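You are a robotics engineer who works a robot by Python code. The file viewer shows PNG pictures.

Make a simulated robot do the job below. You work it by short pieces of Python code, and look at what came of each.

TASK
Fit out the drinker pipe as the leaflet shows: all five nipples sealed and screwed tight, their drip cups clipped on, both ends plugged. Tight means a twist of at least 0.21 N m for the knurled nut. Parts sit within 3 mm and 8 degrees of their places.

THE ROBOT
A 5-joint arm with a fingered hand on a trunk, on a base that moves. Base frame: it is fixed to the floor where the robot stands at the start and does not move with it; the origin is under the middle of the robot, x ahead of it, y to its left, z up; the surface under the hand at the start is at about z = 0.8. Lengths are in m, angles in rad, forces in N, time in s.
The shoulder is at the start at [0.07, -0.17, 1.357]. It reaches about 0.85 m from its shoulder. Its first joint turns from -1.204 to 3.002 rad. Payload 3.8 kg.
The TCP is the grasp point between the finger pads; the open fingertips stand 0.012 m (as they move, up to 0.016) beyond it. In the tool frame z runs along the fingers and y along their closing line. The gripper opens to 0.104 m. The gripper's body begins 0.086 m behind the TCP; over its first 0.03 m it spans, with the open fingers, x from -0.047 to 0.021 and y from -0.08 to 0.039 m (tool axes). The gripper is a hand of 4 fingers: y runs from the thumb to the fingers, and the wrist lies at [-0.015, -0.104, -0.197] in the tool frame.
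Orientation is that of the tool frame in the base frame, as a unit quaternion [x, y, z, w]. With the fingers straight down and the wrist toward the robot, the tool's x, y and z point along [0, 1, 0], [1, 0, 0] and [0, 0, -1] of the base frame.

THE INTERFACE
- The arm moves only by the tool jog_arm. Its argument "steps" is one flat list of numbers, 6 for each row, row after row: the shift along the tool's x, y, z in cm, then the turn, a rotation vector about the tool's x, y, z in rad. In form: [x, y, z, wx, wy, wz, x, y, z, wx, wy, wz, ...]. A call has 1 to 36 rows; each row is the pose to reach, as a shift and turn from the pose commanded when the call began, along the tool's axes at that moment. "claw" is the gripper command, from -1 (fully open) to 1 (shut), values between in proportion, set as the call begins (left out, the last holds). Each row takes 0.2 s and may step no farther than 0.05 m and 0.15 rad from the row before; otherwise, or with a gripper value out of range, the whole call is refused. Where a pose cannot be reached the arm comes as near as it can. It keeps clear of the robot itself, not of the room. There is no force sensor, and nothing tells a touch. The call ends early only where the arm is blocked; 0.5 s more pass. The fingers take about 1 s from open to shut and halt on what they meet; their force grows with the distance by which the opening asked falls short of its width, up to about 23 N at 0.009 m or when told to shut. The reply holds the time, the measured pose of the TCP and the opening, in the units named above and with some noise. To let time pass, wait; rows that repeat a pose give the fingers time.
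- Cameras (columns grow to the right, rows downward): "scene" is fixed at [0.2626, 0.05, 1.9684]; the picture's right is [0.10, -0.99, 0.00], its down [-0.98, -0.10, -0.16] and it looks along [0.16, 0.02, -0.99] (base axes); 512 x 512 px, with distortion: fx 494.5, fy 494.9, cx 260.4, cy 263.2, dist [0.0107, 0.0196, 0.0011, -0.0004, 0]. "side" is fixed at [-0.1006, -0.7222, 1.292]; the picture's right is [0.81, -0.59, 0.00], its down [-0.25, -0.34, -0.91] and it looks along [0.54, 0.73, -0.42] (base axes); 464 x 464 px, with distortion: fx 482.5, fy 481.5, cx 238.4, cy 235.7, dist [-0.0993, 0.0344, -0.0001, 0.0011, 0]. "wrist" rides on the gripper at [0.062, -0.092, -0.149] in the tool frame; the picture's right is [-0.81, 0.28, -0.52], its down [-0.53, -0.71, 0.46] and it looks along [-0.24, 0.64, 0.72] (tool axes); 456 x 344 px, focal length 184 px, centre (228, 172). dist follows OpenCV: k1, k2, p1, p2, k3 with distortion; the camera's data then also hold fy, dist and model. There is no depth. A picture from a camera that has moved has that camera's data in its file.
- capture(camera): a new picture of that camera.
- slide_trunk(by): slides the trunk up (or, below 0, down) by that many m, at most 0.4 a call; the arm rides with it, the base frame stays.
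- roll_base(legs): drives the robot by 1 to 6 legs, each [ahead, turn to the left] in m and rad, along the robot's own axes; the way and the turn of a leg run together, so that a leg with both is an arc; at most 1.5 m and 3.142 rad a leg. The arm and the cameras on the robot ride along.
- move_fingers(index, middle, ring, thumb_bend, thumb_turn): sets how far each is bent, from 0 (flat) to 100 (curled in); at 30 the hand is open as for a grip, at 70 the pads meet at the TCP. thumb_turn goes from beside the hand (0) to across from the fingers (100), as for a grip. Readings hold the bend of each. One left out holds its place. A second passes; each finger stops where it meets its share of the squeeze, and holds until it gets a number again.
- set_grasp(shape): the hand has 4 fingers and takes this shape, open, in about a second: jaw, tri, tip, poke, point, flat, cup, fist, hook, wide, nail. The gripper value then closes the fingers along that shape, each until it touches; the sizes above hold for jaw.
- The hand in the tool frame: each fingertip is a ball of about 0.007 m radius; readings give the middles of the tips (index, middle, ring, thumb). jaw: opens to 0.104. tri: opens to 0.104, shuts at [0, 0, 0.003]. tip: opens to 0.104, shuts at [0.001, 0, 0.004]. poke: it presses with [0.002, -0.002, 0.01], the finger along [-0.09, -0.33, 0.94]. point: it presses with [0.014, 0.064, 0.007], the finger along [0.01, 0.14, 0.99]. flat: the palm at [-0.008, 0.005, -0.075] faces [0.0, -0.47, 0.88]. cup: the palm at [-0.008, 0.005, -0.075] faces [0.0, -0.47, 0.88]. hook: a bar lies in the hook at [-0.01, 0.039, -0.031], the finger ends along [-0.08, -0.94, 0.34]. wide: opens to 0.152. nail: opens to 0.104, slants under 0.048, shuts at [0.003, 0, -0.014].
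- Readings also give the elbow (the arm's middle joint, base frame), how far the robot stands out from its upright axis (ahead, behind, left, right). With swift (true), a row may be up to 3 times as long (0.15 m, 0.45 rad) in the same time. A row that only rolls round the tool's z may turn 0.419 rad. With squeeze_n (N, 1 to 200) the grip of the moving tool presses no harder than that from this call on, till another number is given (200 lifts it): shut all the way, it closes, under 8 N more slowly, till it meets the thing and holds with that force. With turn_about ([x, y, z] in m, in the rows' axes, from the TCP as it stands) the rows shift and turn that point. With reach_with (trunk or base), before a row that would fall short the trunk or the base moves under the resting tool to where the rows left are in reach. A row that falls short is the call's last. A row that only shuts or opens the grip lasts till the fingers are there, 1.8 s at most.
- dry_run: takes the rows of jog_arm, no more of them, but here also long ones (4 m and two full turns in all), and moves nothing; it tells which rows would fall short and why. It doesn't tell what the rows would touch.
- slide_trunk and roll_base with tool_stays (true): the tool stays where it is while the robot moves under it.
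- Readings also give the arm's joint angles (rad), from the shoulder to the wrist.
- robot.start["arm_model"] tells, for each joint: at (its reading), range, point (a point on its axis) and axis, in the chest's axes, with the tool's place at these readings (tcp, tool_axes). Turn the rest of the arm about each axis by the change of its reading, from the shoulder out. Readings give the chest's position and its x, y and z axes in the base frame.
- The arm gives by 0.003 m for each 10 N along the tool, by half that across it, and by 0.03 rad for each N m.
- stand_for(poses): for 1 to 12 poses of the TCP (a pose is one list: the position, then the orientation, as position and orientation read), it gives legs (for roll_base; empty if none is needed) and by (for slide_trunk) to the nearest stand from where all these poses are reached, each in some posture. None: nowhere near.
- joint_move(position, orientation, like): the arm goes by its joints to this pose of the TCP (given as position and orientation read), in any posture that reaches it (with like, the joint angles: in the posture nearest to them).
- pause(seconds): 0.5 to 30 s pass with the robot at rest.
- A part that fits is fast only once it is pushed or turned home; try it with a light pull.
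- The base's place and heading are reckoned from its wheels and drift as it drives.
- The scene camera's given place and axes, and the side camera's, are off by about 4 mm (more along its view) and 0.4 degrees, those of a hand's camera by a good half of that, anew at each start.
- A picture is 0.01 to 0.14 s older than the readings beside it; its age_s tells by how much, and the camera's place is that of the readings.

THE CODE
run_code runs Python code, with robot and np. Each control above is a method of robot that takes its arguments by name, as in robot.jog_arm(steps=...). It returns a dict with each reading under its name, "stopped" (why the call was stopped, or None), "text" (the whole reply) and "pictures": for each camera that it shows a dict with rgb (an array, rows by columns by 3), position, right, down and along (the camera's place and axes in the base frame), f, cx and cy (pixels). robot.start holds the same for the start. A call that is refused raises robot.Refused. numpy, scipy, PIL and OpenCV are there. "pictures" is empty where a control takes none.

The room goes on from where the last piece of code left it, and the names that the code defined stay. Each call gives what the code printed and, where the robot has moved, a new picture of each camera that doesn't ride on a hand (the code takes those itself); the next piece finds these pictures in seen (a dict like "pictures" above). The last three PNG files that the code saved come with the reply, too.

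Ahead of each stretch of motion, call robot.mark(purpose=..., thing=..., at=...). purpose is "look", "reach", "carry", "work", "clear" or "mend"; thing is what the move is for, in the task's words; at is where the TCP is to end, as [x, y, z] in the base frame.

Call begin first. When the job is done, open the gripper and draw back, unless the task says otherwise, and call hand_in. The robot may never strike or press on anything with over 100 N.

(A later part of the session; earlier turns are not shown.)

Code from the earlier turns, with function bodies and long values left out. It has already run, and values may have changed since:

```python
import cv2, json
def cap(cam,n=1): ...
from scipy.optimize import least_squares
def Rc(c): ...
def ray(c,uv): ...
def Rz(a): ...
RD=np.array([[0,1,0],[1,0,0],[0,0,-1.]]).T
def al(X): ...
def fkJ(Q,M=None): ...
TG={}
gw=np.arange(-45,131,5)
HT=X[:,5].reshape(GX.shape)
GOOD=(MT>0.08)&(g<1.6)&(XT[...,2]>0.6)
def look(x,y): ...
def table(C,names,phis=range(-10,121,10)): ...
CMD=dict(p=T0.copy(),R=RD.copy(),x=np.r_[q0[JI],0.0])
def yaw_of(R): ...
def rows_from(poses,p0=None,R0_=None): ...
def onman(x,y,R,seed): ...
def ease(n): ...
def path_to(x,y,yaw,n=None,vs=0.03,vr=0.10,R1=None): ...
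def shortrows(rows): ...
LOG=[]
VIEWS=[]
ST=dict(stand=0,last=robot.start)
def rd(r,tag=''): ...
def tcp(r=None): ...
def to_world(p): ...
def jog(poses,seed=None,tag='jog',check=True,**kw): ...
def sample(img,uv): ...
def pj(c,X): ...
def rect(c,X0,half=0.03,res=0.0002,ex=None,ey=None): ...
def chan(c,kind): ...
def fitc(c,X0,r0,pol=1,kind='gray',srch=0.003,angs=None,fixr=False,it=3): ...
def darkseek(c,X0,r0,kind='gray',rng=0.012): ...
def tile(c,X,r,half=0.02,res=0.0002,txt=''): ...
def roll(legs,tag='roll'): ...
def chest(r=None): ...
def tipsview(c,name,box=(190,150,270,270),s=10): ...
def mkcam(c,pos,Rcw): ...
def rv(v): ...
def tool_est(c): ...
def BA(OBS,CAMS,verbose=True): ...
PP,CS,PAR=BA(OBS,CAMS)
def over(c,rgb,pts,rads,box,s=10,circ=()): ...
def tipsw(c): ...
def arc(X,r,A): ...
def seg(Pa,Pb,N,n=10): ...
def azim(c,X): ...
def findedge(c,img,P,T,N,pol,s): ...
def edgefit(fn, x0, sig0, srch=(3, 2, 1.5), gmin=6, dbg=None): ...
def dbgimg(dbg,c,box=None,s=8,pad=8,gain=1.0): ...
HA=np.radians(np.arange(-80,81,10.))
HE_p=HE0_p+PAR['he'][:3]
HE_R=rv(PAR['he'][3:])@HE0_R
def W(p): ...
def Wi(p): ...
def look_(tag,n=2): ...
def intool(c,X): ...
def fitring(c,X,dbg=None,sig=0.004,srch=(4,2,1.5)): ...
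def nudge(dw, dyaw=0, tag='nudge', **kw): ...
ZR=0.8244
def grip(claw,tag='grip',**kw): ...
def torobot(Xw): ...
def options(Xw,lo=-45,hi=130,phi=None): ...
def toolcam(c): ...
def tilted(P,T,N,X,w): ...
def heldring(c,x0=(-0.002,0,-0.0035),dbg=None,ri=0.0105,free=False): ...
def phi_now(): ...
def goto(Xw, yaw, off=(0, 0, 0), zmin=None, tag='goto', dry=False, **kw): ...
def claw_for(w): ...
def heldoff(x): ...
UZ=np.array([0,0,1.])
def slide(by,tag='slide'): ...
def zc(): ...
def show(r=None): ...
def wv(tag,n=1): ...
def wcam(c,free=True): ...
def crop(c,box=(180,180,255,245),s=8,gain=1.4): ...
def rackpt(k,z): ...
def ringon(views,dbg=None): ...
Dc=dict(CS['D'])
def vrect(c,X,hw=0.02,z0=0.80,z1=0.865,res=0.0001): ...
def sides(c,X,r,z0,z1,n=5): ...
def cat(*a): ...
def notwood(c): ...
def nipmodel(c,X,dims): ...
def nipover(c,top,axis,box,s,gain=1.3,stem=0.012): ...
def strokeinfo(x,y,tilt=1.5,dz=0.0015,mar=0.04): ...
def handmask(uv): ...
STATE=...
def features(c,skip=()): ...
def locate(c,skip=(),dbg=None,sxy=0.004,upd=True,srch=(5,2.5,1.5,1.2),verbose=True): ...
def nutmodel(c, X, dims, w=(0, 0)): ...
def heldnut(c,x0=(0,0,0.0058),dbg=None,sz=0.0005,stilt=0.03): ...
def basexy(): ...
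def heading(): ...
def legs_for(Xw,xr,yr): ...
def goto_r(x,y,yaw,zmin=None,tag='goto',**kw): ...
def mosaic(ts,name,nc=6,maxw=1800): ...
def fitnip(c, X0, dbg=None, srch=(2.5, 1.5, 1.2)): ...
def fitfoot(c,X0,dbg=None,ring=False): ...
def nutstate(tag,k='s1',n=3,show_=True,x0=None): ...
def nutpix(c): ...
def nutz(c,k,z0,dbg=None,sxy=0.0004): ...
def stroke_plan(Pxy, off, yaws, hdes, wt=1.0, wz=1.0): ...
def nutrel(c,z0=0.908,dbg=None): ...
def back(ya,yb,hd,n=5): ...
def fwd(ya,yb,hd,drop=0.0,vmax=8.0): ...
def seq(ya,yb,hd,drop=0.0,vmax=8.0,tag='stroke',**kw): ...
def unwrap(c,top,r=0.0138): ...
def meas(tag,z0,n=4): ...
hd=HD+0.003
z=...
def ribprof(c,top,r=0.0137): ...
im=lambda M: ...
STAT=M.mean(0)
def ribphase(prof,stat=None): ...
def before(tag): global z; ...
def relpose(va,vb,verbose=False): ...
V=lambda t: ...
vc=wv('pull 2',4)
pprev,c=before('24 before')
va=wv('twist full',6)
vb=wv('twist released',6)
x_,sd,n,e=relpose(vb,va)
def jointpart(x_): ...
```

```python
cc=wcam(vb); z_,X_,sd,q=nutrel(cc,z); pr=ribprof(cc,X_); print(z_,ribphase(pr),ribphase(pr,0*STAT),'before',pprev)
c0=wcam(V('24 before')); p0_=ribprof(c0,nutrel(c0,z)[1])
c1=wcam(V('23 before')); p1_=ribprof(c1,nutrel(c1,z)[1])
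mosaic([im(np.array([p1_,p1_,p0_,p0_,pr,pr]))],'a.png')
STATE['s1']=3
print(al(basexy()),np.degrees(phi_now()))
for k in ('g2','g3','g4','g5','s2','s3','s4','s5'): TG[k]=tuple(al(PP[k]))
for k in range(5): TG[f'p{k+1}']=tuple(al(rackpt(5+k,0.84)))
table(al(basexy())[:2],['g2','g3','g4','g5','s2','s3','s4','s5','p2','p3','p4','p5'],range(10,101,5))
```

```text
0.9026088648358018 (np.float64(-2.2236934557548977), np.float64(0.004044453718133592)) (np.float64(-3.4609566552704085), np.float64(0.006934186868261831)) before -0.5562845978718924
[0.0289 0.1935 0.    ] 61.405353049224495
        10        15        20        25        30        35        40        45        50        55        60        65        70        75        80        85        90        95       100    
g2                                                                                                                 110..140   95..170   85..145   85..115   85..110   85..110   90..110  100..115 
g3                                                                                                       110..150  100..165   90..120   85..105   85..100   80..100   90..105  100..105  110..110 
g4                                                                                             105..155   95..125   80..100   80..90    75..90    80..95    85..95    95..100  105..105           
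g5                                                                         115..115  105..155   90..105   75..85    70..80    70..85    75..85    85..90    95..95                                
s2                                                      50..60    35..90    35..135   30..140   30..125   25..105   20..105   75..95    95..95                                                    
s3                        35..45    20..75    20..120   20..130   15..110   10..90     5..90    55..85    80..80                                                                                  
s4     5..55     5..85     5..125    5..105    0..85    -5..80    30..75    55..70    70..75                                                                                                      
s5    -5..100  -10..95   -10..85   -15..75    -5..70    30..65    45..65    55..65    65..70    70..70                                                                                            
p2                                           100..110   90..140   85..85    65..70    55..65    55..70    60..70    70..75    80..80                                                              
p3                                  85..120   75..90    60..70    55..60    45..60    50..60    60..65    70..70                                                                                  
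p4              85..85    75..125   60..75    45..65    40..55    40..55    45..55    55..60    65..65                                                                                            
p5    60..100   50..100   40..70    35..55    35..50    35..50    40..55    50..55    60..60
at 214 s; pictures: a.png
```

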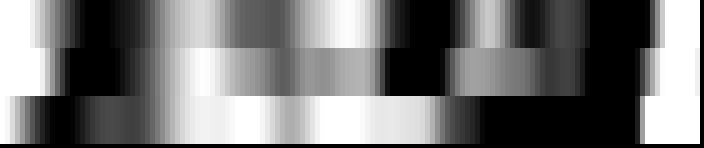

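```python
import itertools
PH=np.arange(-10,121,2.5)
def feas(C,k,rng=None,zadd=0.04):
    a,l,z=TG[k]; out=np.zeros(len(PH),bool)
    for n,ph in enumerate(PH):
        cs,sn=np.cos(np.radians(ph)),np.sin(np.radians(ph)); x=cs*(a-C[0])+sn*(l-C[1]); y=-sn*(a-C[0])+cs*(l-C[1]); ij=look(x,y)
        if ij is None: continue
        ok=GOOD2[ij]&(HT[ij]+z+zadd<1.47)
        if rng: ok=ok&np.any([(gw+ph>=lo)&(gw+ph<=hi) for lo,hi in rng],0)
        out[n]=ok.any()
    return out
from scipy.ndimage import binary_erosion
GOOD2=binary_erosion(GOOD,np.ones((3,3,1),bool))
def nturns(Fs):
    n=0;cur=None;plan=[]
    for f in Fs:
        if not f.any(): return 99,[]
        if cur is None or not (cur&f).any():
            if cur is not None: plan.append((PH[cur].min(),PH[cur].max()))
            cur=f.copy();n+=1
        else: cur&=f
    plan.append((PH[cur].min(),PH[cur].max())); return n,plan
res=[]
for a0 in np.arange(-0.12,0.05,0.02):
    for l0 in np.arange(-0.25,0.3,0.025):
        C=(a0,l0); Fg={k:feas(C,k,[(140,220),(-20,45)]) for k in('g2','g3','g4','g5')}; Fs={k:feas(C,k,None,0.06) for k in('s2','s3','s4','s5')}; Fp={k:feas(C,k) for k in('p2','p3','p4','p5')}
        best=(99,)
        for pa in itertools.permutations(('s2','s3','s4','s5')):
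            for po in (('p2','p3','p4','p5'),('p5','p4','p3','p2')):
                pb=('s2','s3','s4','s5') if po[0]=='p2' else ('s5','s4','s3','s2')
                s=[f for g,t in zip(('g2','g3','g4','g5'),pa) for f in (Fg[g],Fs[t])]+[f for g,t in zip(po,pb) for f in (Fp[g],Fs[t])]
                n,pl=nturns(s)
                if n<best[0]: best=(n,pa,po[0],pl)
        res.append((best[0],round(a0,3),round(l0,3),best[1:]))
res.sort(key=lambda r:r[0])
for r in res[:12]: print(r[:3],r[3][0],r[3][1],[(float(a),float(b)) for a,b in r[3][2]])
```

```text
(1, np.float64(-0.12), np.float64(0.275)) ('s2', 's3', 's4', 's5') p2 [(50.0, 50.0)]
(2, np.float64(-0.12), np.float64(-0.075)) ('s2', 's3', 's4', 's5') p2 [(100.0, 100.0), (77.5, 80.0)]
(2, np.float64(-0.12), np.float64(-0.05)) ('s2', 's3', 's4', 's5') p2 [(95.0, 97.5), (75.0, 77.5)]
(2, np.float64(-0.12), np.float64(-0.025)) ('s2', 's3', 's4', 's5') p2 [(90.0, 95.0), (72.5, 75.0)]
(2, np.float64(-0.12), np.float64(-0.0)) ('s2', 's3', 's4', 's5') p2 [(87.5, 87.5), (70.0, 72.5)]
(2, np.float64(-0.12), np.float64(0.025)) ('s2', 's3', 's4', 's5') p2 [(82.5, 82.5), (67.5, 70.0)]
(2, np.float64(-0.12), np.float64(0.05)) ('s2', 's3', 's4', 's5') p2 [(80.0, 80.0), (65.0, 67.5)]
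(2, np.float64(-0.12), np.float64(0.125)) ('s2', 's3', 's4', 's5') p2 [(72.5, 72.5), (50.0, 60.0)]
(2, np.float64(-0.12), np.float64(0.15)) ('s2', 's3', 's4', 's5') p2 [(70.0, 70.0), (50.0, 57.5)]
(2, np.float64(-0.12), np.float64(0.175)) ('s2', 's3', 's4', 's5') p2 [(65.0, 65.0), (45.0, 55.0)]
(2, np.float64(-0.12), np.float64(0.2)) ('s2', 's3', 's4', 's5') p2 [(65.0, 70.0), (47.5, 55.0)]
(2, np.float64(-0.12), np.float64(0.225)) ('s2', 's3', 's4', 's5') p2 [(55.0, 55.0), (35.0, 52.5)]
at 214 s; pictures: none, as the robot has not moved
```

```python
C0=al(basexy())[:2]; ph_=phi_now()
for d in (0.1,0.15,0.2,0.25,0.3):
    C=C0-d*np.array([np.cos(ph_),np.sin(ph_)]); print('back',d,C)
    for k in ('g2','g3','g4','g5','s2','s3','s4','s5','p2','p3','p4','p5'):
        if k[0]=='g': f=feas(C,k,[(140,220)]); f2=feas(C,k,[(-20,45)])
        else: f=feas(C,k,None,0.06); f2=f&False
        print('  ',k,(PH[f].min(),PH[f].max()) if f.any() else None,(PH[f2].min(),PH[f2].max()) if f2.any() else '',end=';')
    print()
```

```text
back 0.1 [-0.019   0.1057]
   g2 (np.float64(75.0), np.float64(85.0)) ;   g3 (np.float64(70.0), np.float64(77.5)) ;   g4 (np.float64(65.0), np.float64(70.0)) ;   g5 (np.float64(60.0), np.float64(62.5)) ;   s2 (np.float64(45.0), np.float64(85.0)) ;   s3 (np.float64(32.5), np.float64(67.5)) ;   s4 (np.float64(20.0), np.float64(55.0)) ;   s5 (np.float64(7.5), np.float64(50.0)) ;   p2 (np.float64(45.0), np.float64(75.0)) ;   p3 (np.float64(37.5), np.float64(70.0)) ;   p4 (np.float64(30.0), np.float64(62.5)) ;   p5 (np.float64(25.0), np.float64(55.0)) ;
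back 0.15 [-0.0429  0.0618]
   g2 (np.float64(77.5), np.float64(92.5)) ;   g3 (np.float64(75.0), np.float64(85.0)) ;   g4 (np.float64(67.5), np.float64(75.0)) ;   g5 (np.float64(62.5), np.float64(70.0)) ;   s2 (np.float64(50.0), np.float64(97.5)) ;   s3 (np.float64(37.5), np.float64(77.5)) ;   s4 (np.float64(25.0), np.float64(65.0)) ;   s5 (np.float64(12.5), np.float64(55.0)) ;   p2 (np.float64(47.5), np.float64(85.0)) ;   p3 (np.float64(42.5), np.float64(77.5)) ;   p4 (np.float64(37.5), np.float64(72.5)) ;   p5 (np.float64(30.0), np.float64(65.0)) ;
back 0.2 [-0.0669  0.0179]
   g2 (np.float64(82.5), np.float64(120.0)) ;   g3 (np.float64(77.5), np.float64(92.5)) ;   g4 (np.float64(72.5), np.float64(85.0)) ;   g5 (np.float64(67.5), np.float64(75.0)) ;   s2 (np.float64(55.0), np.float64(107.5)) ;   s3 (np.float64(42.5), np.float64(85.0)) ;   s4 (np.float64(27.5), np.float64(72.5)) ;   s5 (np.float64(17.5), np.float64(70.0)) ;   p2 (np.float64(52.5), np.float64(90.0)) ;   p3 (np.float64(47.5), np.float64(85.0)) ;   p4 (np.float64(42.5), np.float64(77.5)) ;   p5 (np.float64(37.5), np.float64(72.5)) ;
back 0.25 [-0.0908 -0.026 ]
   g2 (np.float64(90.0), np.float64(120.0)) ;   g3 (np.float64(82.5), np.float64(120.0)) ;   g4 (np.float64(77.5), np.float64(92.5)) ;   g5 (np.float64(72.5), np.float64(85.0)) ;   s2 (np.float64(57.5), np.float64(107.5)) ;   s3 (np.float64(45.0), np.float64(102.5)) ;   s4 (np.float64(35.0), np.float64(90.0)) ;   s5 (np.float64(22.5), np.float64(77.5)) ;   p2 (np.float64(52.5), np.float64(97.5)) ;   p3 (np.float64(47.5), np.float64(90.0)) ;   p4 (np.float64(42.5), np.float64(85.0)) ;   p5 (np.float64(37.5), np.float64(80.0)) ;
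back 0.3 [-0.1147 -0.0699]
   g2 (np.float64(100.0), np.float64(120.0)) ;   g3 (np.float64(90.0), np.float64(120.0)) ;   g4 (np.float64(85.0), np.float64(120.0)) ;   g5 (np.float64(77.5), np.float64(95.0)) ;   s2 (np.float64(62.5), np.float64(107.5)) ;   s3 (np.float64(50.0), np.float64(100.0)) ;   s4 (np.float64(37.5), np.float64(90.0)) ;   s5 (np.float64(27.5), np.float64(80.0)) ;   p2 (np.float64(57.5), np.float64(115.0)) ;   p3 (np.float64(52.5), np.float64(100.0)) ;   p4 (np.float64(47.5), np.float64(92.5)) ;   p5 (np.float64(42.5), np.float64(85.0)) ;
at 214 s; pictures: none, as the robot has not moved
```

```python
robot.mark(purpose='clear',thing='knurled nut 1',at=[float(v) for v in tcp()[0]+[0,0,0.055]])
slide(0.055)
c=look_('after nut 1',4); i1=crop(c,(165,185,240,255),8)
robot.mark(purpose='reach',thing='sealing ring 2',at=[float(v) for v in Wi(PP['g2'])])
roll([[-0.21,0],[0,np.radians(84)-phi_now()]]); show()
for k in ('g2','s2','g3','s3','g4'): print(k,end=' '); options(PP[k],-30,110)
mosaic([i1],'a.png')
```

```text
t 217.9 table [0.3144 0.3812 0.9486] zc 0.9497 dz -1.1 yaw_t 98.9 rad [0.008 0.002 0.002] w 0.0376 bend [55.0, 55.0, 95.0, 56.0, 100.0]
g2 robot xy [ 0.439  -0.3996] phi 84 -15:0.390 -10:0.385 -5:0.381 0:0.379 5:0.378 10:0.377 15:0.375 20:0.373 25:0.370 30:0.367 35:0.362 40:0.357 45:0.352 50:0.346 55:0.339 60:0.332 65:0.325 70:0.318 75:0.311 80:0.305 85:0.300 90:0.296 95:0.294 100:0.294 105:0.296 110:0.302
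s2 robot xy [ 0.31   -0.5638] phi 84 -30:0.482 -25:0.484 -20:0.485 -15:0.485 -10:0.483 -5:0.480 0:0.477 5:0.472 10:0.466 15:0.460 20:0.453 25:0.446 30:0.439 35:0.431 40:0.423 45:0.415 50:0.407 55:0.399
g3 robot xy [ 0.3934 -0.4044] phi 84 -20:0.406 -15:0.405 -10:0.406 -5:0.408 0:0.410 5:0.411 10:0.412 15:0.412 20:0.411 25:0.410 30:0.407 35:0.404 40:0.401 45:0.397 50:0.393 55:0.388 60:0.383 65:0.378 70:0.374 75:0.370 80:0.366 85:0.363 90:0.362
s3 robot xy [ 0.181  -0.5774] phi 84 -30:0.602 -25:0.592 -20:0.583 -15:0.573 -10:0.564 -5:0.555 0:0.546 5:0.537 10:0.528 15:0.519 20:0.510 25:0.502 30:0.493
g4 robot xy [ 0.3478 -0.4093] phi 84 -30:0.420 -25:0.422 -20:0.426 -15:0.432 -10:0.437 -5:0.441 0:0.444 5:0.446 10:0.447 15:0.447 20:0.446 25:0.445 30:0.443 35:0.440 40:0.437 45:0.433 50:0.429 55:0.426 60:0.422 65:0.418 70:0.415 75:0.412
at 218 s; pictures: scene, side, a.png
```

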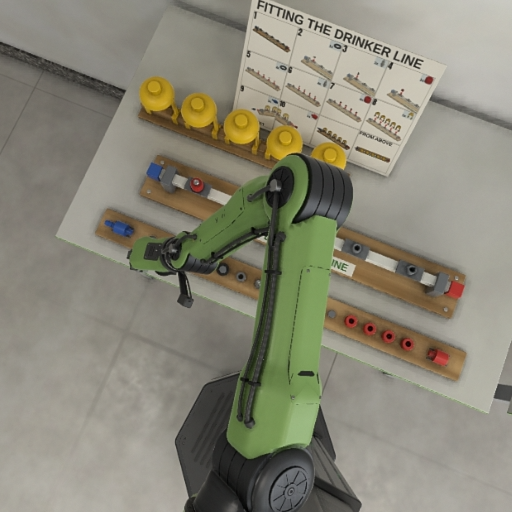

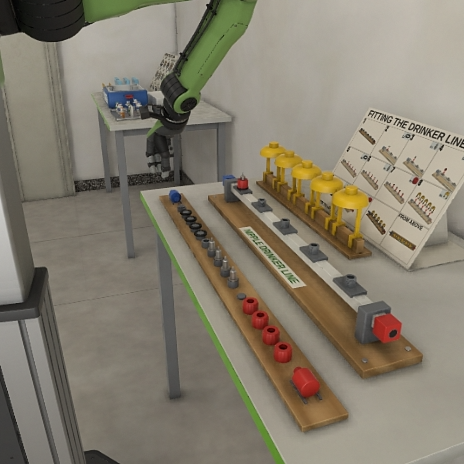

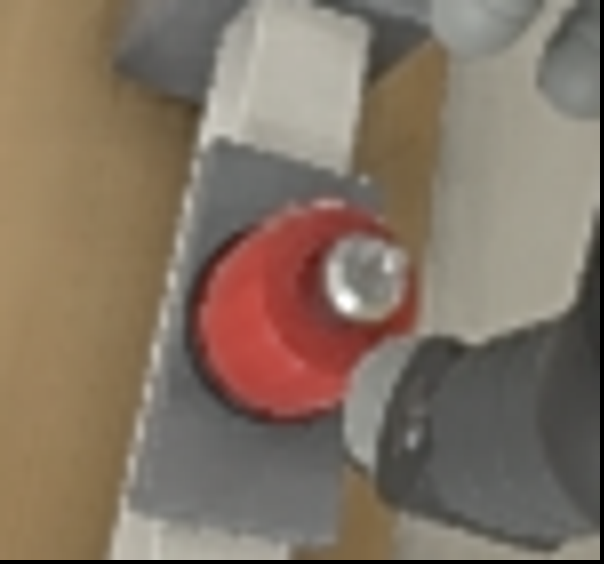

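```python
def mark(purpose,thing,Xw): robot.mark(purpose=purpose,thing=thing,at=[round(float(v),4) for v in Wi(np.asarray(Xw,float))])
def plan_to(Xw,yaw,off=(0,0,0)):
    v=torobot(Xw)-Rz(np.radians(yaw))@RD@np.array(off,float)
    o,ms,sd=path_to(v[0],v[1],np.radians(yaw),vs=0.04,vr=0.125)
    if min(ms)<0.03: raise RuntimeError('joint margin %.2f'%min(ms))
    P=np.array([[*al(W(to_world(p)))[:2],zc()+p[2]-CMD['p'][2]] for p,R in o]); return o,sd,P
def floor_at(a,l):
    # highest thing near the fingers at this place
    z=0.812
    if abs(a-0.374)<0.06: z=0.856 if (-0.02<l<0.24 and any(STATE[f'p{i}']=='rack' for i in range(2,6))) else 0.842
    if abs(a-0.523)<0.065: z=0.921 if max(STATE[f's{i}'] for i in range(1,6))>=2 else 0.905
    if abs(a-0.523)<0.065 and -0.1<l<0.32 and max(STATE[f's{i}'] for i in range(2,6))<2: z=0.894
    if a>0.60: z=0.95
    return z
def lift_for(Xw,yaw,off=(0,0,0),hang=0.012,clear=0.012,zend=0,least=0.0):
    o,sd,P=plan_to(Xw,yaw,off); need=max([floor_at(a,l)+hang+clear-z for a,l,z in P]+[zend-P[-1,2],least]); return need
def go(Xw,yaw,off=(0,0,0),hang=0.012,**kw):
    o,sd,P=plan_to(Xw,yaw,off); gap=min(z-hang-floor_at(a,l) for a,l,z in P)
    if gap<0.006: raise RuntimeError('path too low %.3f'%gap)
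    return jog(o,sd,'goto',**kw)
def loc(tag,n=3,sxy=0.003,**kw):
    c=locate(look_(tag,n),sxy=sxy,verbose=False,**kw); return c
def align(c,Xw,off,tol,**kw):
    p,R=c['tool']; d=Xw-(p+R@off); e=np.linalg.norm(d[:2]); print('   off %.1f mm'%(e*1e3),np.round(R.T@d*1e3,1))
    if e>0.015: raise RuntimeError('far off')
    dz=nudge(d,**kw) if e>tol else 0.0
    return p[2]+dz,e>tol
def pick_ring(i,yaw):
    X=np.r_[PP[f'g{i}'][:2],ZR]; mark('reach',f'sealing ring {i}',X); G=np.array([0.0007,0.0003,0.0033])
    go(X,yaw,G,claw=claw_for(0.044))
    if zc()>0.93: slide(0.875-zc())
    c=loc(f'over r{i}'); z,_=align(c,X,G,0.0012); slide(0.8277-z)
    c=loc(f'r{i} down',upd=False); v=intool(c,X); print('   ring in tool',np.round(v*1e3,1))
    if np.linalg.norm(v[:2]-G[:2])>0.0028 or abs(v[2]-G[2])>0.0015: raise RuntimeError('not centred')
    grip(claw_for(0.020),squeeze_n=6); STATE[f'r{i}']='gone'; print('   grip',ST['last']['grip_width'],ST['last']['fingertips'])
    if not 0.020<ST['last']['grip_width']<0.029: raise RuntimeError('grip')
    return v[2]
def place_ring(i,yaw,zt,turn=None):
    S=PP[f's{i}']; mark('carry',f'sealing ring {i}',S); ims=[]
    if turn is None: slide(lift_for(S,yaw,zend=0.935,least=0.03))
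    else: turn()
    c=look_(f'r{i} held'); x,sd,q=heldring(c,(-0.001,-0.001,-zt)); print('   held',np.round(x*1e3,1),q)
    go(S,yaw,heldoff(x))
    if zc()>0.975: slide(0.945-zc())
    c=loc(f'ring over s{i}'); dbg=[]; x,sd,q=heldring(c,(x[0],x[1],-zt),dbg=dbg); print('   held',np.round(x*1e3,1),q); ims.append(dbgimg(dbg,c,(175,180,250,250),6,gain=1.4))
    if q[0]<22 or np.abs(x[3:5]).max()>0.12: mosaic(ims,'a.png'); raise RuntimeError('ring pose')
    Xh=fitc(c,S,0.00575)[0]; print('   hole-model',np.round((Xh-S)*1e3,1)); HR=heldoff(x)
    z,_=align(c,Xh,HR,0.0005); slide(0.8928+0.0060+HR[2]-z)
    for k in range(2):
        c=loc(f'ring low s{i}',upd=False); Xh,r,e=fitc(c,S,0.0055,srch=0.0015,angs=np.degrees(azim(c,S))+np.arange(60,301,7.5)); Xh=0.5*(Xh+S); ims.append(crop(c,(175,180,250,250),6))
        z,moved=align(c,Xh,HR,0.0009)
        if not moved: break
    slide(0.8905-z); c=look_(f'ring on s{i}'); ims.append(crop(c,(175,180,250,250),6))
    mosaic(ims,'a.png'); return ims
dbg=[]; c=locate(look_('after roll',3),dbg=dbg,sxy=0.006,srch=(7,3,1.5,1.2))
zt=pick_ring(2,60); c=look_('r2 shut'); mosaic([crop(c)],'a.png')
```

```text
locate [-5.  -0.6 -0.9 -0.  -0.   2.3] +- [0.3 0.2 0.6 1.5 1.4 1.5] (54, 58, 0.1) ['e1', 'g3', 'g4']
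   off 2.1 mm [ 0.1  2.  47.4]
   ring in tool [ 0.9 -0.   4.1]
   grip 0.0243 [[0.0091, 0.0189, 0.0031], [-0.0088, 0.0163, 0.003], [-0.0245, -0.0072, -0.0611], [-0.0004, -0.019, 0.002]]
at 225 s; pictures: scene, side, a.png
```

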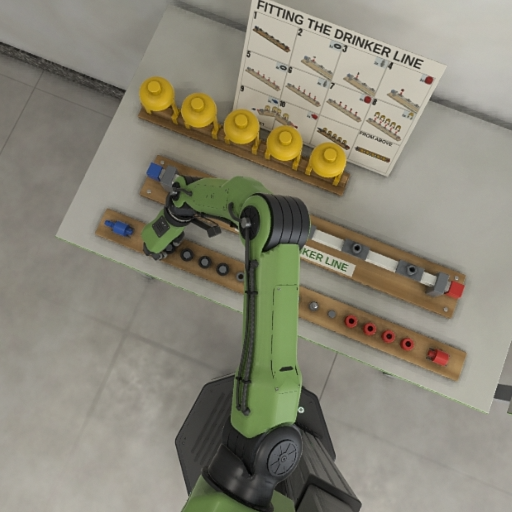

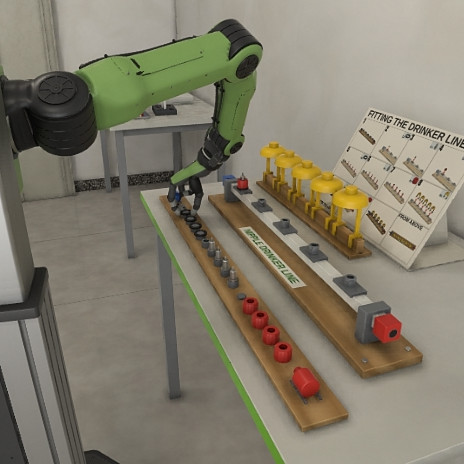

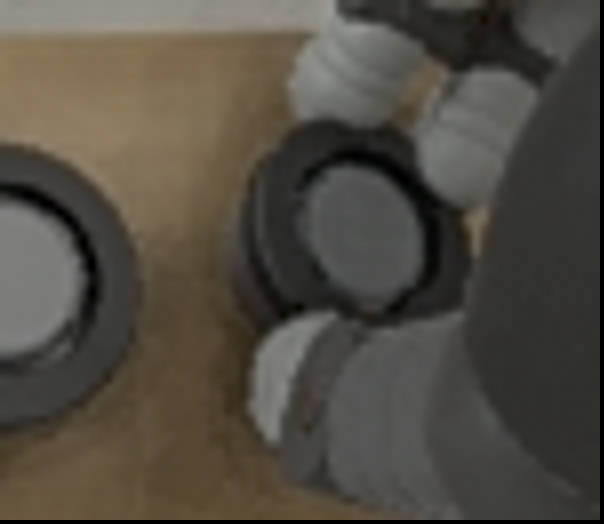

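```python
ims=place_ring(2,48,zt); show()
```

```text
held [ 1.4 -0.2 -4.  -8.7 33.2 10.5] (49, 64, 0.1)
   held [ 1.2  0.  -4.2 23.6 37.  10.5] (50, 64, 0.09)
   hole-model [-0.3  0.   0. ]
   off 1.3 mm [-0.2  1.1 38.1]
   off 0.8 mm [ 0.1 -0.8  6.6]
t 231.8 table [0.5252 0.2594 0.8886] zc 0.8905 dz -1.9 yaw_t 131.6 rad [0.006 0.002 0.002] w 0.0225 bend [61.0, 65.0, 100.0, 61.0, 100.0]
at 232 s; pictures: scene, side, a.png
```

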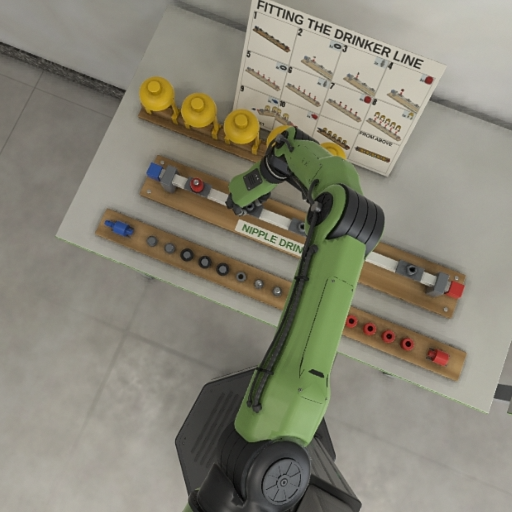

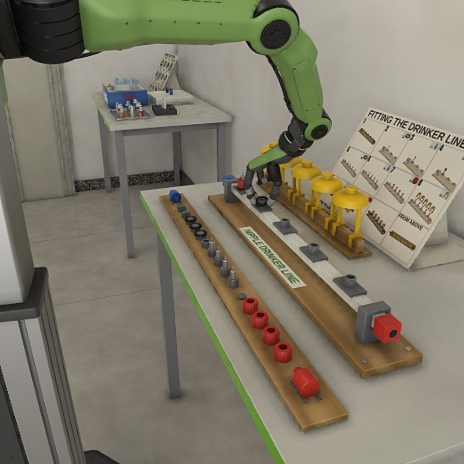

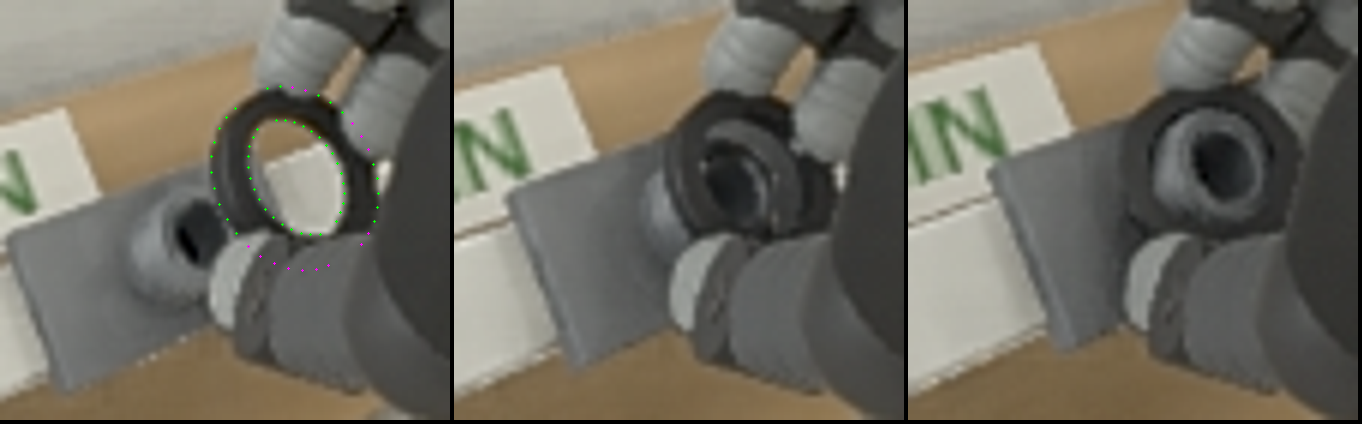

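```python
def release_ring(i,lift):
    mark('clear',f'sealing ring {i}',PP[f's{i}']+[0,0,lift]); grip(claw_for(0.044)); ca=loc(f'ring {i} released',upd=False); i1=crop(ca,(175,180,250,250),6)
    slide(lift); cb=loc(f'ring {i} left'); S=PP[f's{i}']; STATE[f's{i}']=1
    dbg=[]; x,sd,q=ringon([(ca,fitc(ca,S,0.00575)[0]),(cb,fitc(cb,S,0.00575)[0])],dbg); print('   ring on saddle',i,np.round(x*1e3,1),q)
    return [i1,dbgimg(dbg,cb,s=9,gain=1.4)],x
X3=np.r_[PP['g3'][:2],ZR]
ims,x=release_ring(2,lift_for(X3,60,least=0.02))
if x[2]<0.8835: zt=pick_ring(3,60); ims.append(crop(look_('r3 shut'),s=6))
mosaic(ims,'a.png')
```

```text
ring on saddle 2 [ -0.9   0.  876.1] (17, 68, 0.56)
   off 3.5 mm [-3.7  0.2 47.4]
   ring in tool [1.3 0.6 4.6]
   grip 0.0261 [[0.0074, 0.0202, 0.0039], [-0.0091, 0.0201, 0.0028], [-0.0254, -0.007, -0.0622], [-0.0007, -0.0199, 0.0029]]
at 240 s; pictures: scene, side, a.png
```

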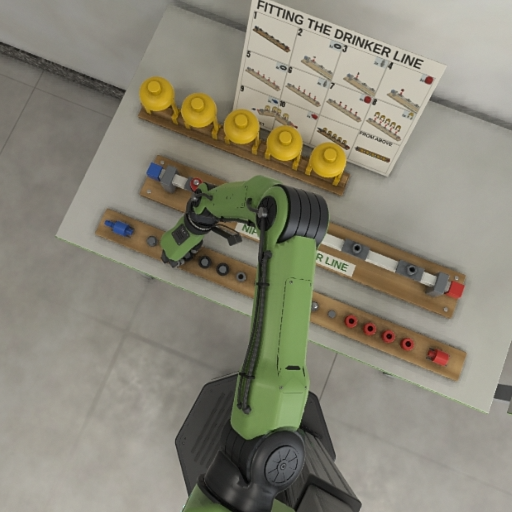

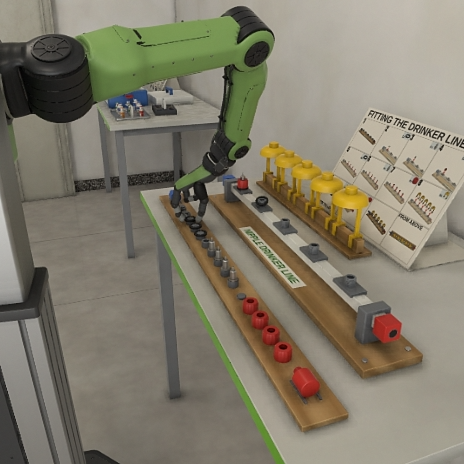

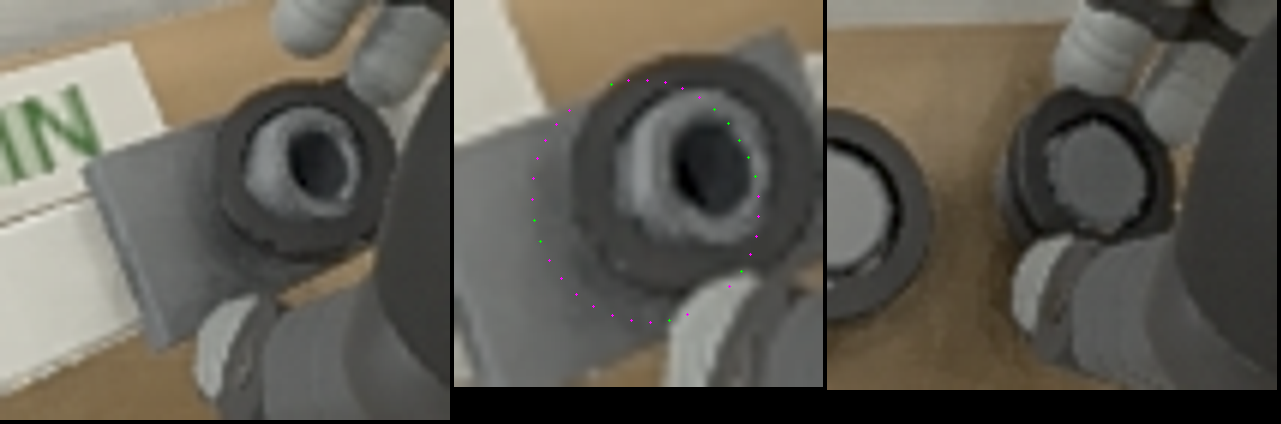

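```python
def ringpose(views,X0,w0=(0,0),dbg=None,srch=(4,2.5,1.5)):
    hz=np.array([0,0,0.00175]); gs=[chan(cc,'gray') for cc in views]
    def fn(x):
        out=[]; X=X0+x[:3]; Rm=rv(np.r_[x[3:5],0])
        for cc,g in zip(views,gs):
            v=Rm.T@(cc['position']-X); az=np.arctan2(v[1],v[0])
            for a in (arc(X+hz,0.0153,az+np.pi+HA),arc(X-hz,0.0153,az+HA)):
                m=tilted(*a,X,x[3:5]); out.append((cc,g,*m,1))
        return out
    return edgefit(fn,[0,0,0,*w0],[.001,.001,.004,.3,.3],dbg=dbg,srch=srch,gmin=5)
Dc['rgb']=cap('side',16)['rgb']; Sc=dict(CS['S']); Sc['rgb']=cap('scene',12)['rgb']
ca=locate(wcam(V('ring 2 released')),upd=False,skip=('s2',)); cb=locate(wcam(V('ring 2 left')),upd=False,skip=('s2',)); cn=locate(wcam(V('ring on s2')),upd=False,skip=('s2',)); cl=locate(wcam(V('ring low s2')),upd=False,skip=('s2',))
dbg=[]; X0=np.r_[PP['s2'][:2],0.888]; x,sd,q=ringpose([ca,cb,Dc],X0,dbg=dbg); print(x*1e3,sd*1e3,q)
n_=rv(np.r_[x[3:5],0])@UZ; print('normal in table axes',al(n_),'in tool',ca['tool'][1].T@n_)
for cc in (cl,cn,ca): print(intool(cc,PP['s2'])*1e3,intool(cc,fitc(cc,PP['s2'],0.0056,srch=0.0015)[0])*1e3)
for L in LOG[-12:-5]: print(L['tag'],L['fingertips'])
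mosaic([dbgimg(dbg,ca,s=10,gain=1.5),dbgimg(dbg,cb,s=10,gain=1.5),vrect(Dc,PP['s2'],0.025,0.865,0.91),crop(cl,(195,185,245,230),10,1.8),crop(cn,(195,185,245,230),10,1.8)],'a.png',3)
```

```text
locate [ 0.   0.4 -0.3 -0.  -0.6 -4.7] +- [0.1 0.1 0.3 0.9 1.2 0.6] (123, 154, 0.2) ['e2', 'e3', 'g4', 'g5', 'p1', 'p2', 'p3', 's3']
locate [ 0.2  0.8 -0.5 -0.3 -2.4 -3.8] +- [0.1 0.1 0.2 1.  1.  0.5] (138, 159, 0.12) ['e2', 'e3', 'g4', 'g5', 'p1', 'p2', 'p3', 's3']
locate [ 0.   0.5  0.1 -0.6 -0.6 -4.1] +- [0.1 0.1 0.3 0.9 1.2 0.6] (127, 154, 0.11) ['e2', 'e3', 'g4', 'g5', 'p1', 'p2', 'p3', 's3']
locate [-0.2 -0.6 -0.2  0.2 -0.8 -4.1] +- [0.1 0.1 0.3 1.  1.2 0.7] (127, 154, 0.2) ['e2', 'e3', 'g4', 'g5', 'p1', 'p2', 'p3', 's3']
[  -0.3696   -0.1659    0.7484  373.2193 -124.1127] [ 0.1381  0.2326  0.3295 33.8595 14.1204] (72, 102, 0.28)
normal in table axes [-0.0145 -0.383   0.9236] in tool [ 0.2698 -0.2738 -0.9232]
[ 0.2187  0.3963 10.3194] [-0.3964  0.6907 10.3175]
[ 0.12    0.7362 -2.67  ] [ 0.3458  0.3002 -2.6699]
[ 0.0123  1.011  -3.2364] [ 0.3597  0.4622 -3.2363]
slide [[0.0091, 0.0189, 0.0031], [-0.0088, 0.0163, 0.003], [-0.0247, -0.0049, -0.0648], [-0.0004, -0.019, 0.002]]
goto [[0.0078, 0.0195, 0.0032], [-0.0087, 0.0177, 0.0044], [-0.0252, -0.0039, -0.0655], [0.0008, -0.02, 0.0037]]
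nudge [[0.0091, 0.018, 0.0037], [-0.0091, 0.0158, 0.0027], [-0.0254, -0.0053, -0.0649], [-0.0002, -0.0203, 0.0034]]
slide [[0.0091, 0.018, 0.0037], [-0.0091, 0.0158, 0.0027], [-0.025, -0.0038, -0.0662], [0.0005, -0.0192, 0.0037]]
slide [[0.0094, 0.0176, 0.0039], [-0.0087, 0.0146, 0.0006], [-0.025, -0.0038, -0.0662], [0.0005, -0.0192, 0.0037]]
grip [[0.0087, 0.0295, 0.0038], [-0.0089, 0.0287, 0.0033], [-0.0252, -0.0074, -0.0555], [-0.0013, -0.0299, 0.0032]]
slide [[0.0087, 0.0295, 0.0038], [-0.0093, 0.0298, 0.004], [-0.0252, -0.0074, -0.0555], [-0.0013, -0.0299, 0.0032]]
at 240 s; pictures: a.png
```

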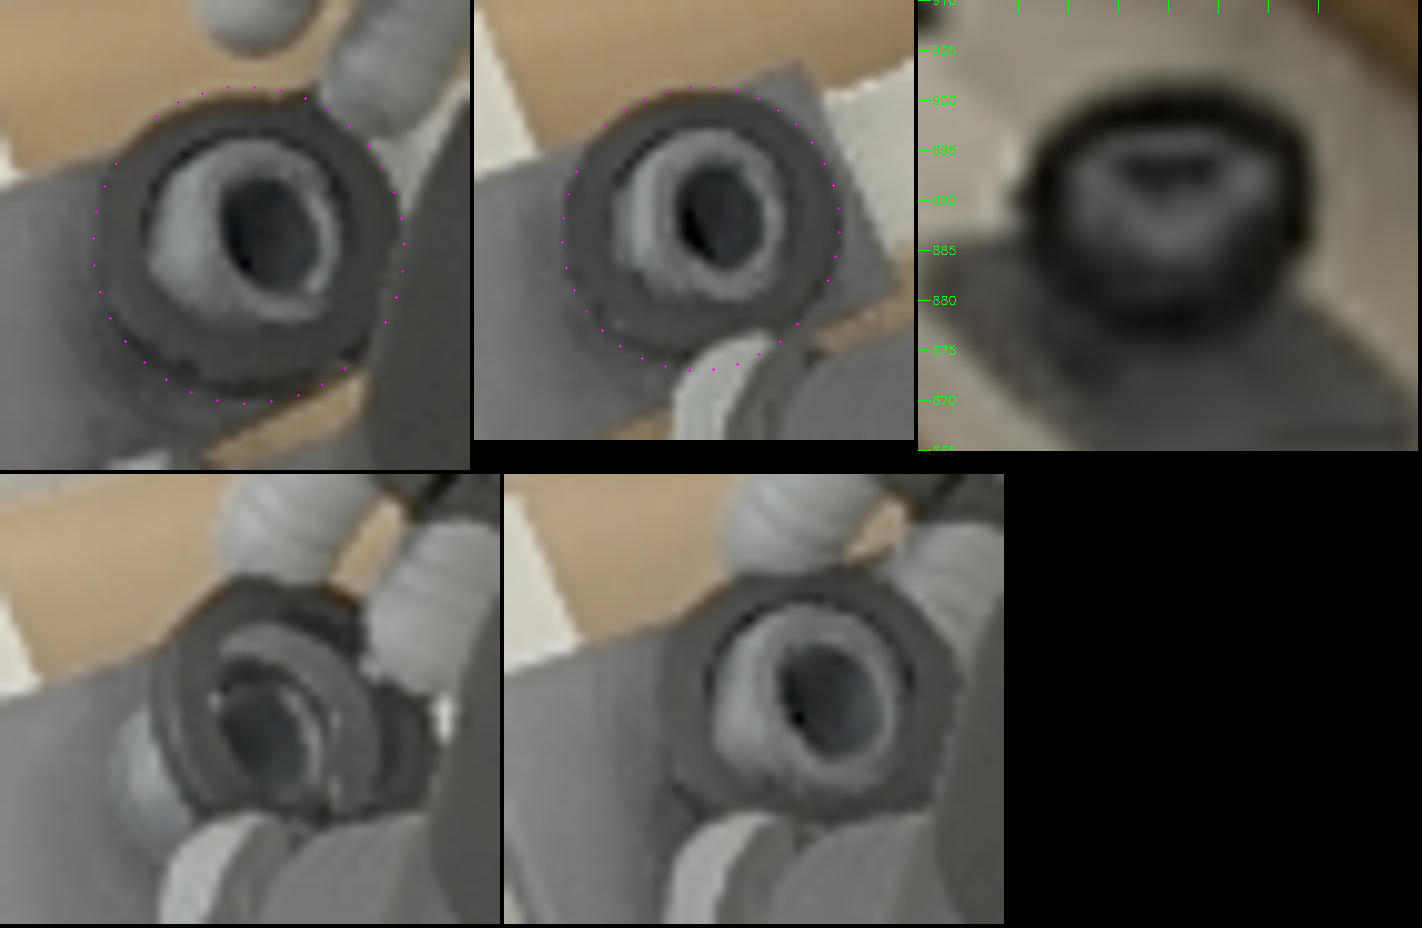

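```python
def heldring2(c,x0,dbg=None):
    # against a dark ground: only outer near edge and inner far edge, any polarity, height fixed
    t=toolcam(c); g=np.log(chan(c,'gray')+10)*80; az=azim(t,np.array(x0[:3])); hz=np.array([0,0,0.00175]); B=np.radians(np.arange(-70,71,10.)); Bn=np.radians(np.arange(-90,21,7.))
    def fn(x):
        X=np.r_[x[:2],x0[2]]
        return [(t,g,*tilted(*a,X,x0[3:5]),pol) for a,pol in ((arc(X-hz,0.0153,az+Bn),1),(arc(X+hz,0.0105,az+B),-1),(arc(X-hz,0.0105,az+np.pi+B),-1))]
    return edgefit(fn,x0[:2],[.002,.002],dbg=dbg,srch=(2,1.5,1.2),gmin=8)
ims=[]
for tag in ('r2 held','ring over s2','ring low s2'):
    cc=wcam(V(tag)); dbg=[]; print(tag,heldring2(cc,np.array([0.0012,0,-0.0042,0.01,0.035]),dbg)[0]*1e3); ims.append(dbgimg(dbg,cc,(195,175,250,235),10,gain=1.8))
for tag in ('ring over s1 b','ring low s1'):
    cc=wcam(V(tag)); dbg=[]; print(tag,heldring2(cc,np.array([-0.0018,-0.0042,-0.0036,-0.01,0.055]),dbg)[0]*1e3); ims.append(dbgimg(dbg,cc,(195,175,250,235),10,gain=1.8))
mosaic(ims,'a.png',3)
```

```text
r2 held [ 1.5659 -0.3795]
ring over s2 [ 1.2446 -0.0608]
ring low s2 [1.2754 0.1457]
ring over s1 b [-1.8304 -4.2716]
ring low s1 [-2.0993 -4.1859]
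at 240 s; pictures: a.png
```

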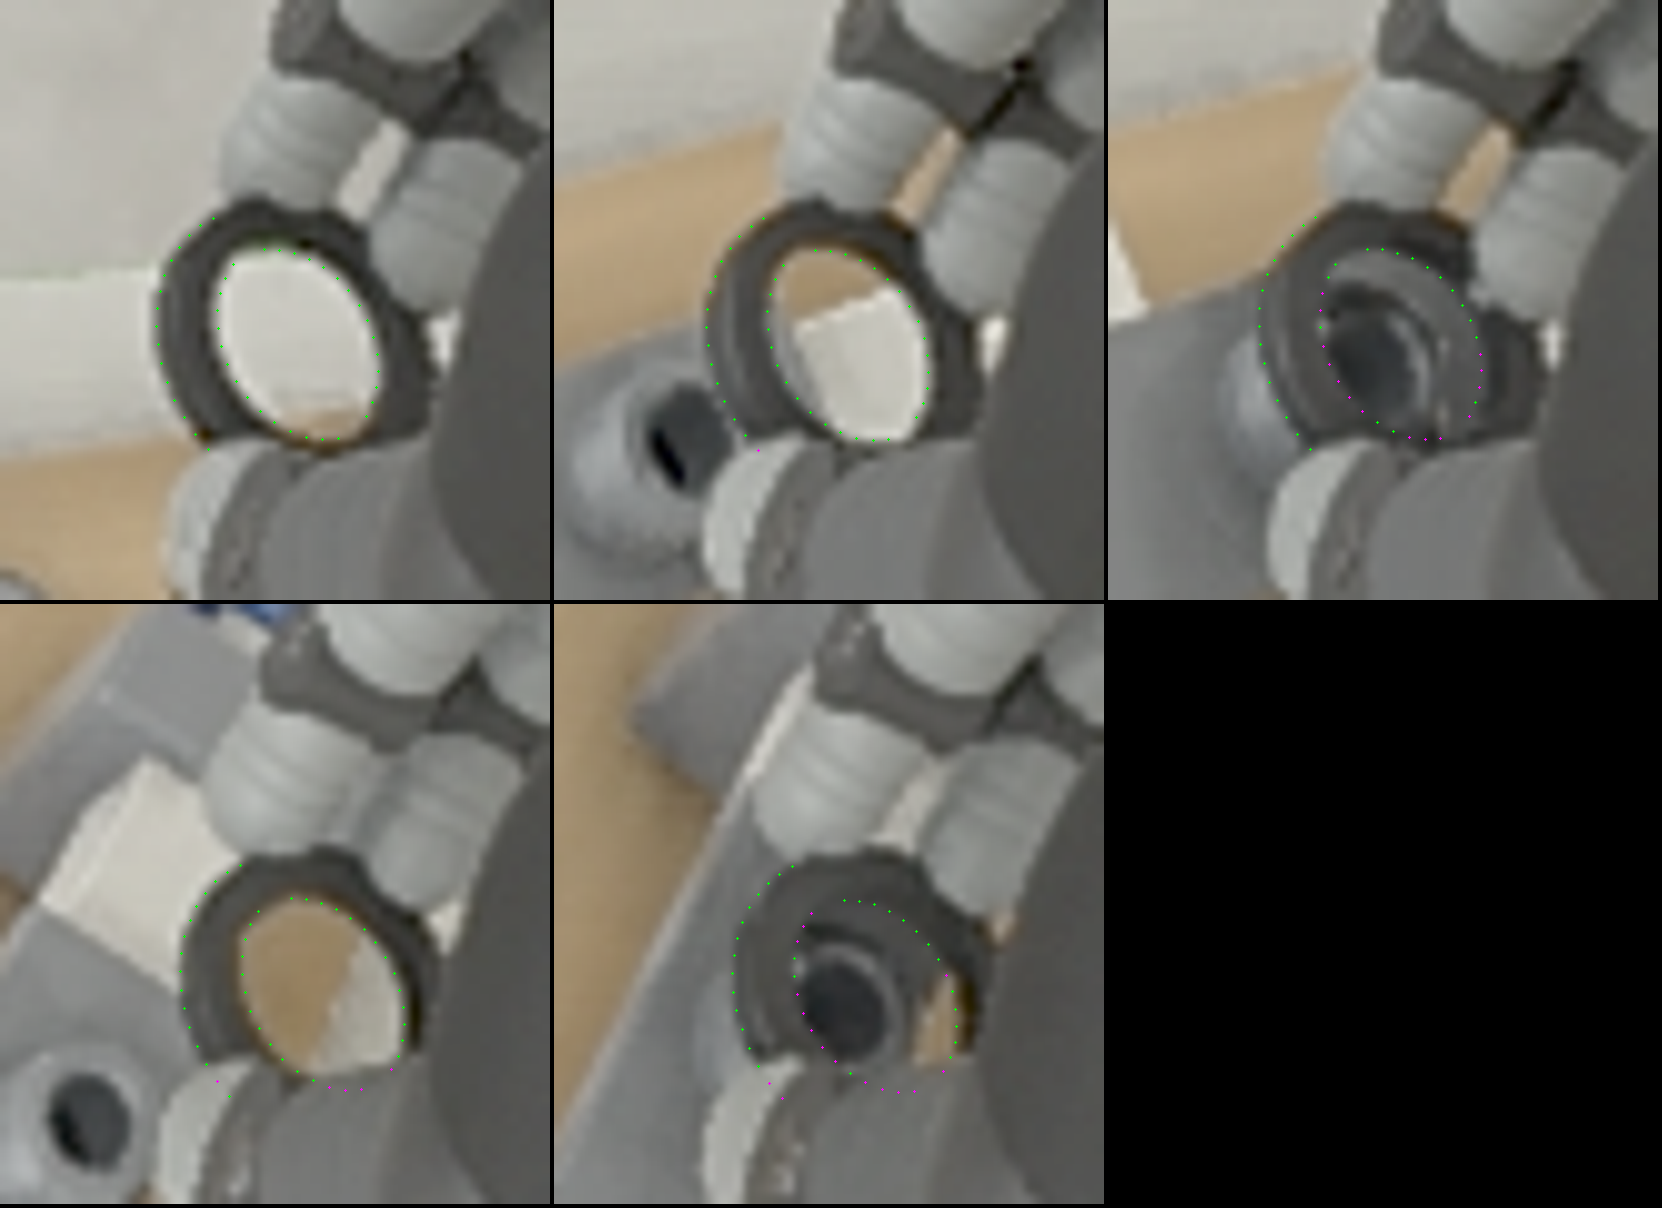

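```python
def heldring3(c,x0,dbg=None,sz=0.004):
    t=toolcam(c); g=chan(c,'gray'); az=azim(t,np.array(x0)); hz=np.array([0,0,0.00175]); B=np.radians(np.arange(-84,85,7.)); Bn=np.radians(np.arange(-95,25,6.))
    def fn(x):
        X=x[:3]; b=x[5]
        return [(t,g,*tilted(*a,X,x[3:5]),pol) for a,pol in ((arc(X-hz,0.0153+b,az+Bn),1),(arc(X+hz,0.0153+b,az+np.pi+np.radians(np.r_[75,82,89,25,30])),1),(arc(X+hz,0.0105-b,az+B),-1),(arc(X-hz,0.0105-b,az+np.pi+B),-1))]
    return edgefit(fn,[*x0,0,0,0],[.004,.004,sz,.06,.06,.0002],dbg=dbg,srch=(2.5,1.5,1.2),gmin=10)
def circum(ft):
    a=np.array(ft)[[0,1,3]]; Aa=2*(a[1:,:2]-a[0,:2]); b=(a[1:,:2]**2).sum(1)-(a[0,:2]**2).sum(); cxy=np.linalg.solve(Aa,b); return np.r_[cxy,a[:,2].mean()],np.linalg.norm(a[0,:2]-cxy)
for tag in ('r1 lifted','ring over s1','ring over s1 b','r2 held','ring over s2'):
    v=V(tag); x,sd,q=heldring3(wcam(v),(-0.001,-0.002,-0.0035) if '1' in tag else (0.001,0,-0.004)); cc_,rr=circum(v['r']['fingertips'])
    print(tag,'picture (tool)',np.round(heldoff(x)*1e3,1),'+-z %.1f'%(sd[2]*1e3),'tilt',np.round(x[3:5],3),'bias %.2f'%(x[5]*1e3),q,'| fingers',np.round(cc_*1e3,1),round(rr*1e3,1))
ims=[]
for tag in ('r1 down','r1 shut','r2 down','r2 shut','r3 down','r3 shut'): ims.append(crop(V(tag),(200,180,250,230),9,2.0))
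mosaic(ims+[vrect(Dc,PP['g3'],0.035,0.805,0.845,0.00015),vrect(Dc,PP['g4'],0.035,0.805,0.845,0.00015)],'a.png',4)
```

```text
r1 lifted picture (tool) [-2.5 -0.4  5.6] +-z 1.2 tilt [0.004 0.028] bias -0.01 (67, 75, 0.1) | fingers [-1.3 -1.6  3.7] 20.6
ring over s1 picture (tool) [-5.1 -0.   6.5] +-z 1.5 tilt [-0.045  0.042] bias 0.10 (57, 75, 0.1) | fingers [-4.4 -0.8  3.6] 20.4
ring over s1 b picture (tool) [-5.7  0.5  7.6] +-z 1.4 tilt [-0.054  0.031] bias 0.14 (59, 75, 0.1) | fingers [-4.4 -0.8  3.6] 20.4
r2 held picture (tool) [0.2 0.7 2.8] +-z 0.8 tilt [-0.004  0.044] bias 0.04 (74, 75, 0.09) | fingers [2.7 0.4 2.7] 19.6
ring over s2 picture (tool) [0.5 0.3 2.7] +-z 0.8 tilt [0.022 0.048] bias 0.01 (75, 75, 0.1) | fingers [1.6 0.2 3.8] 20.3
at 240 s; pictures: a.png
```

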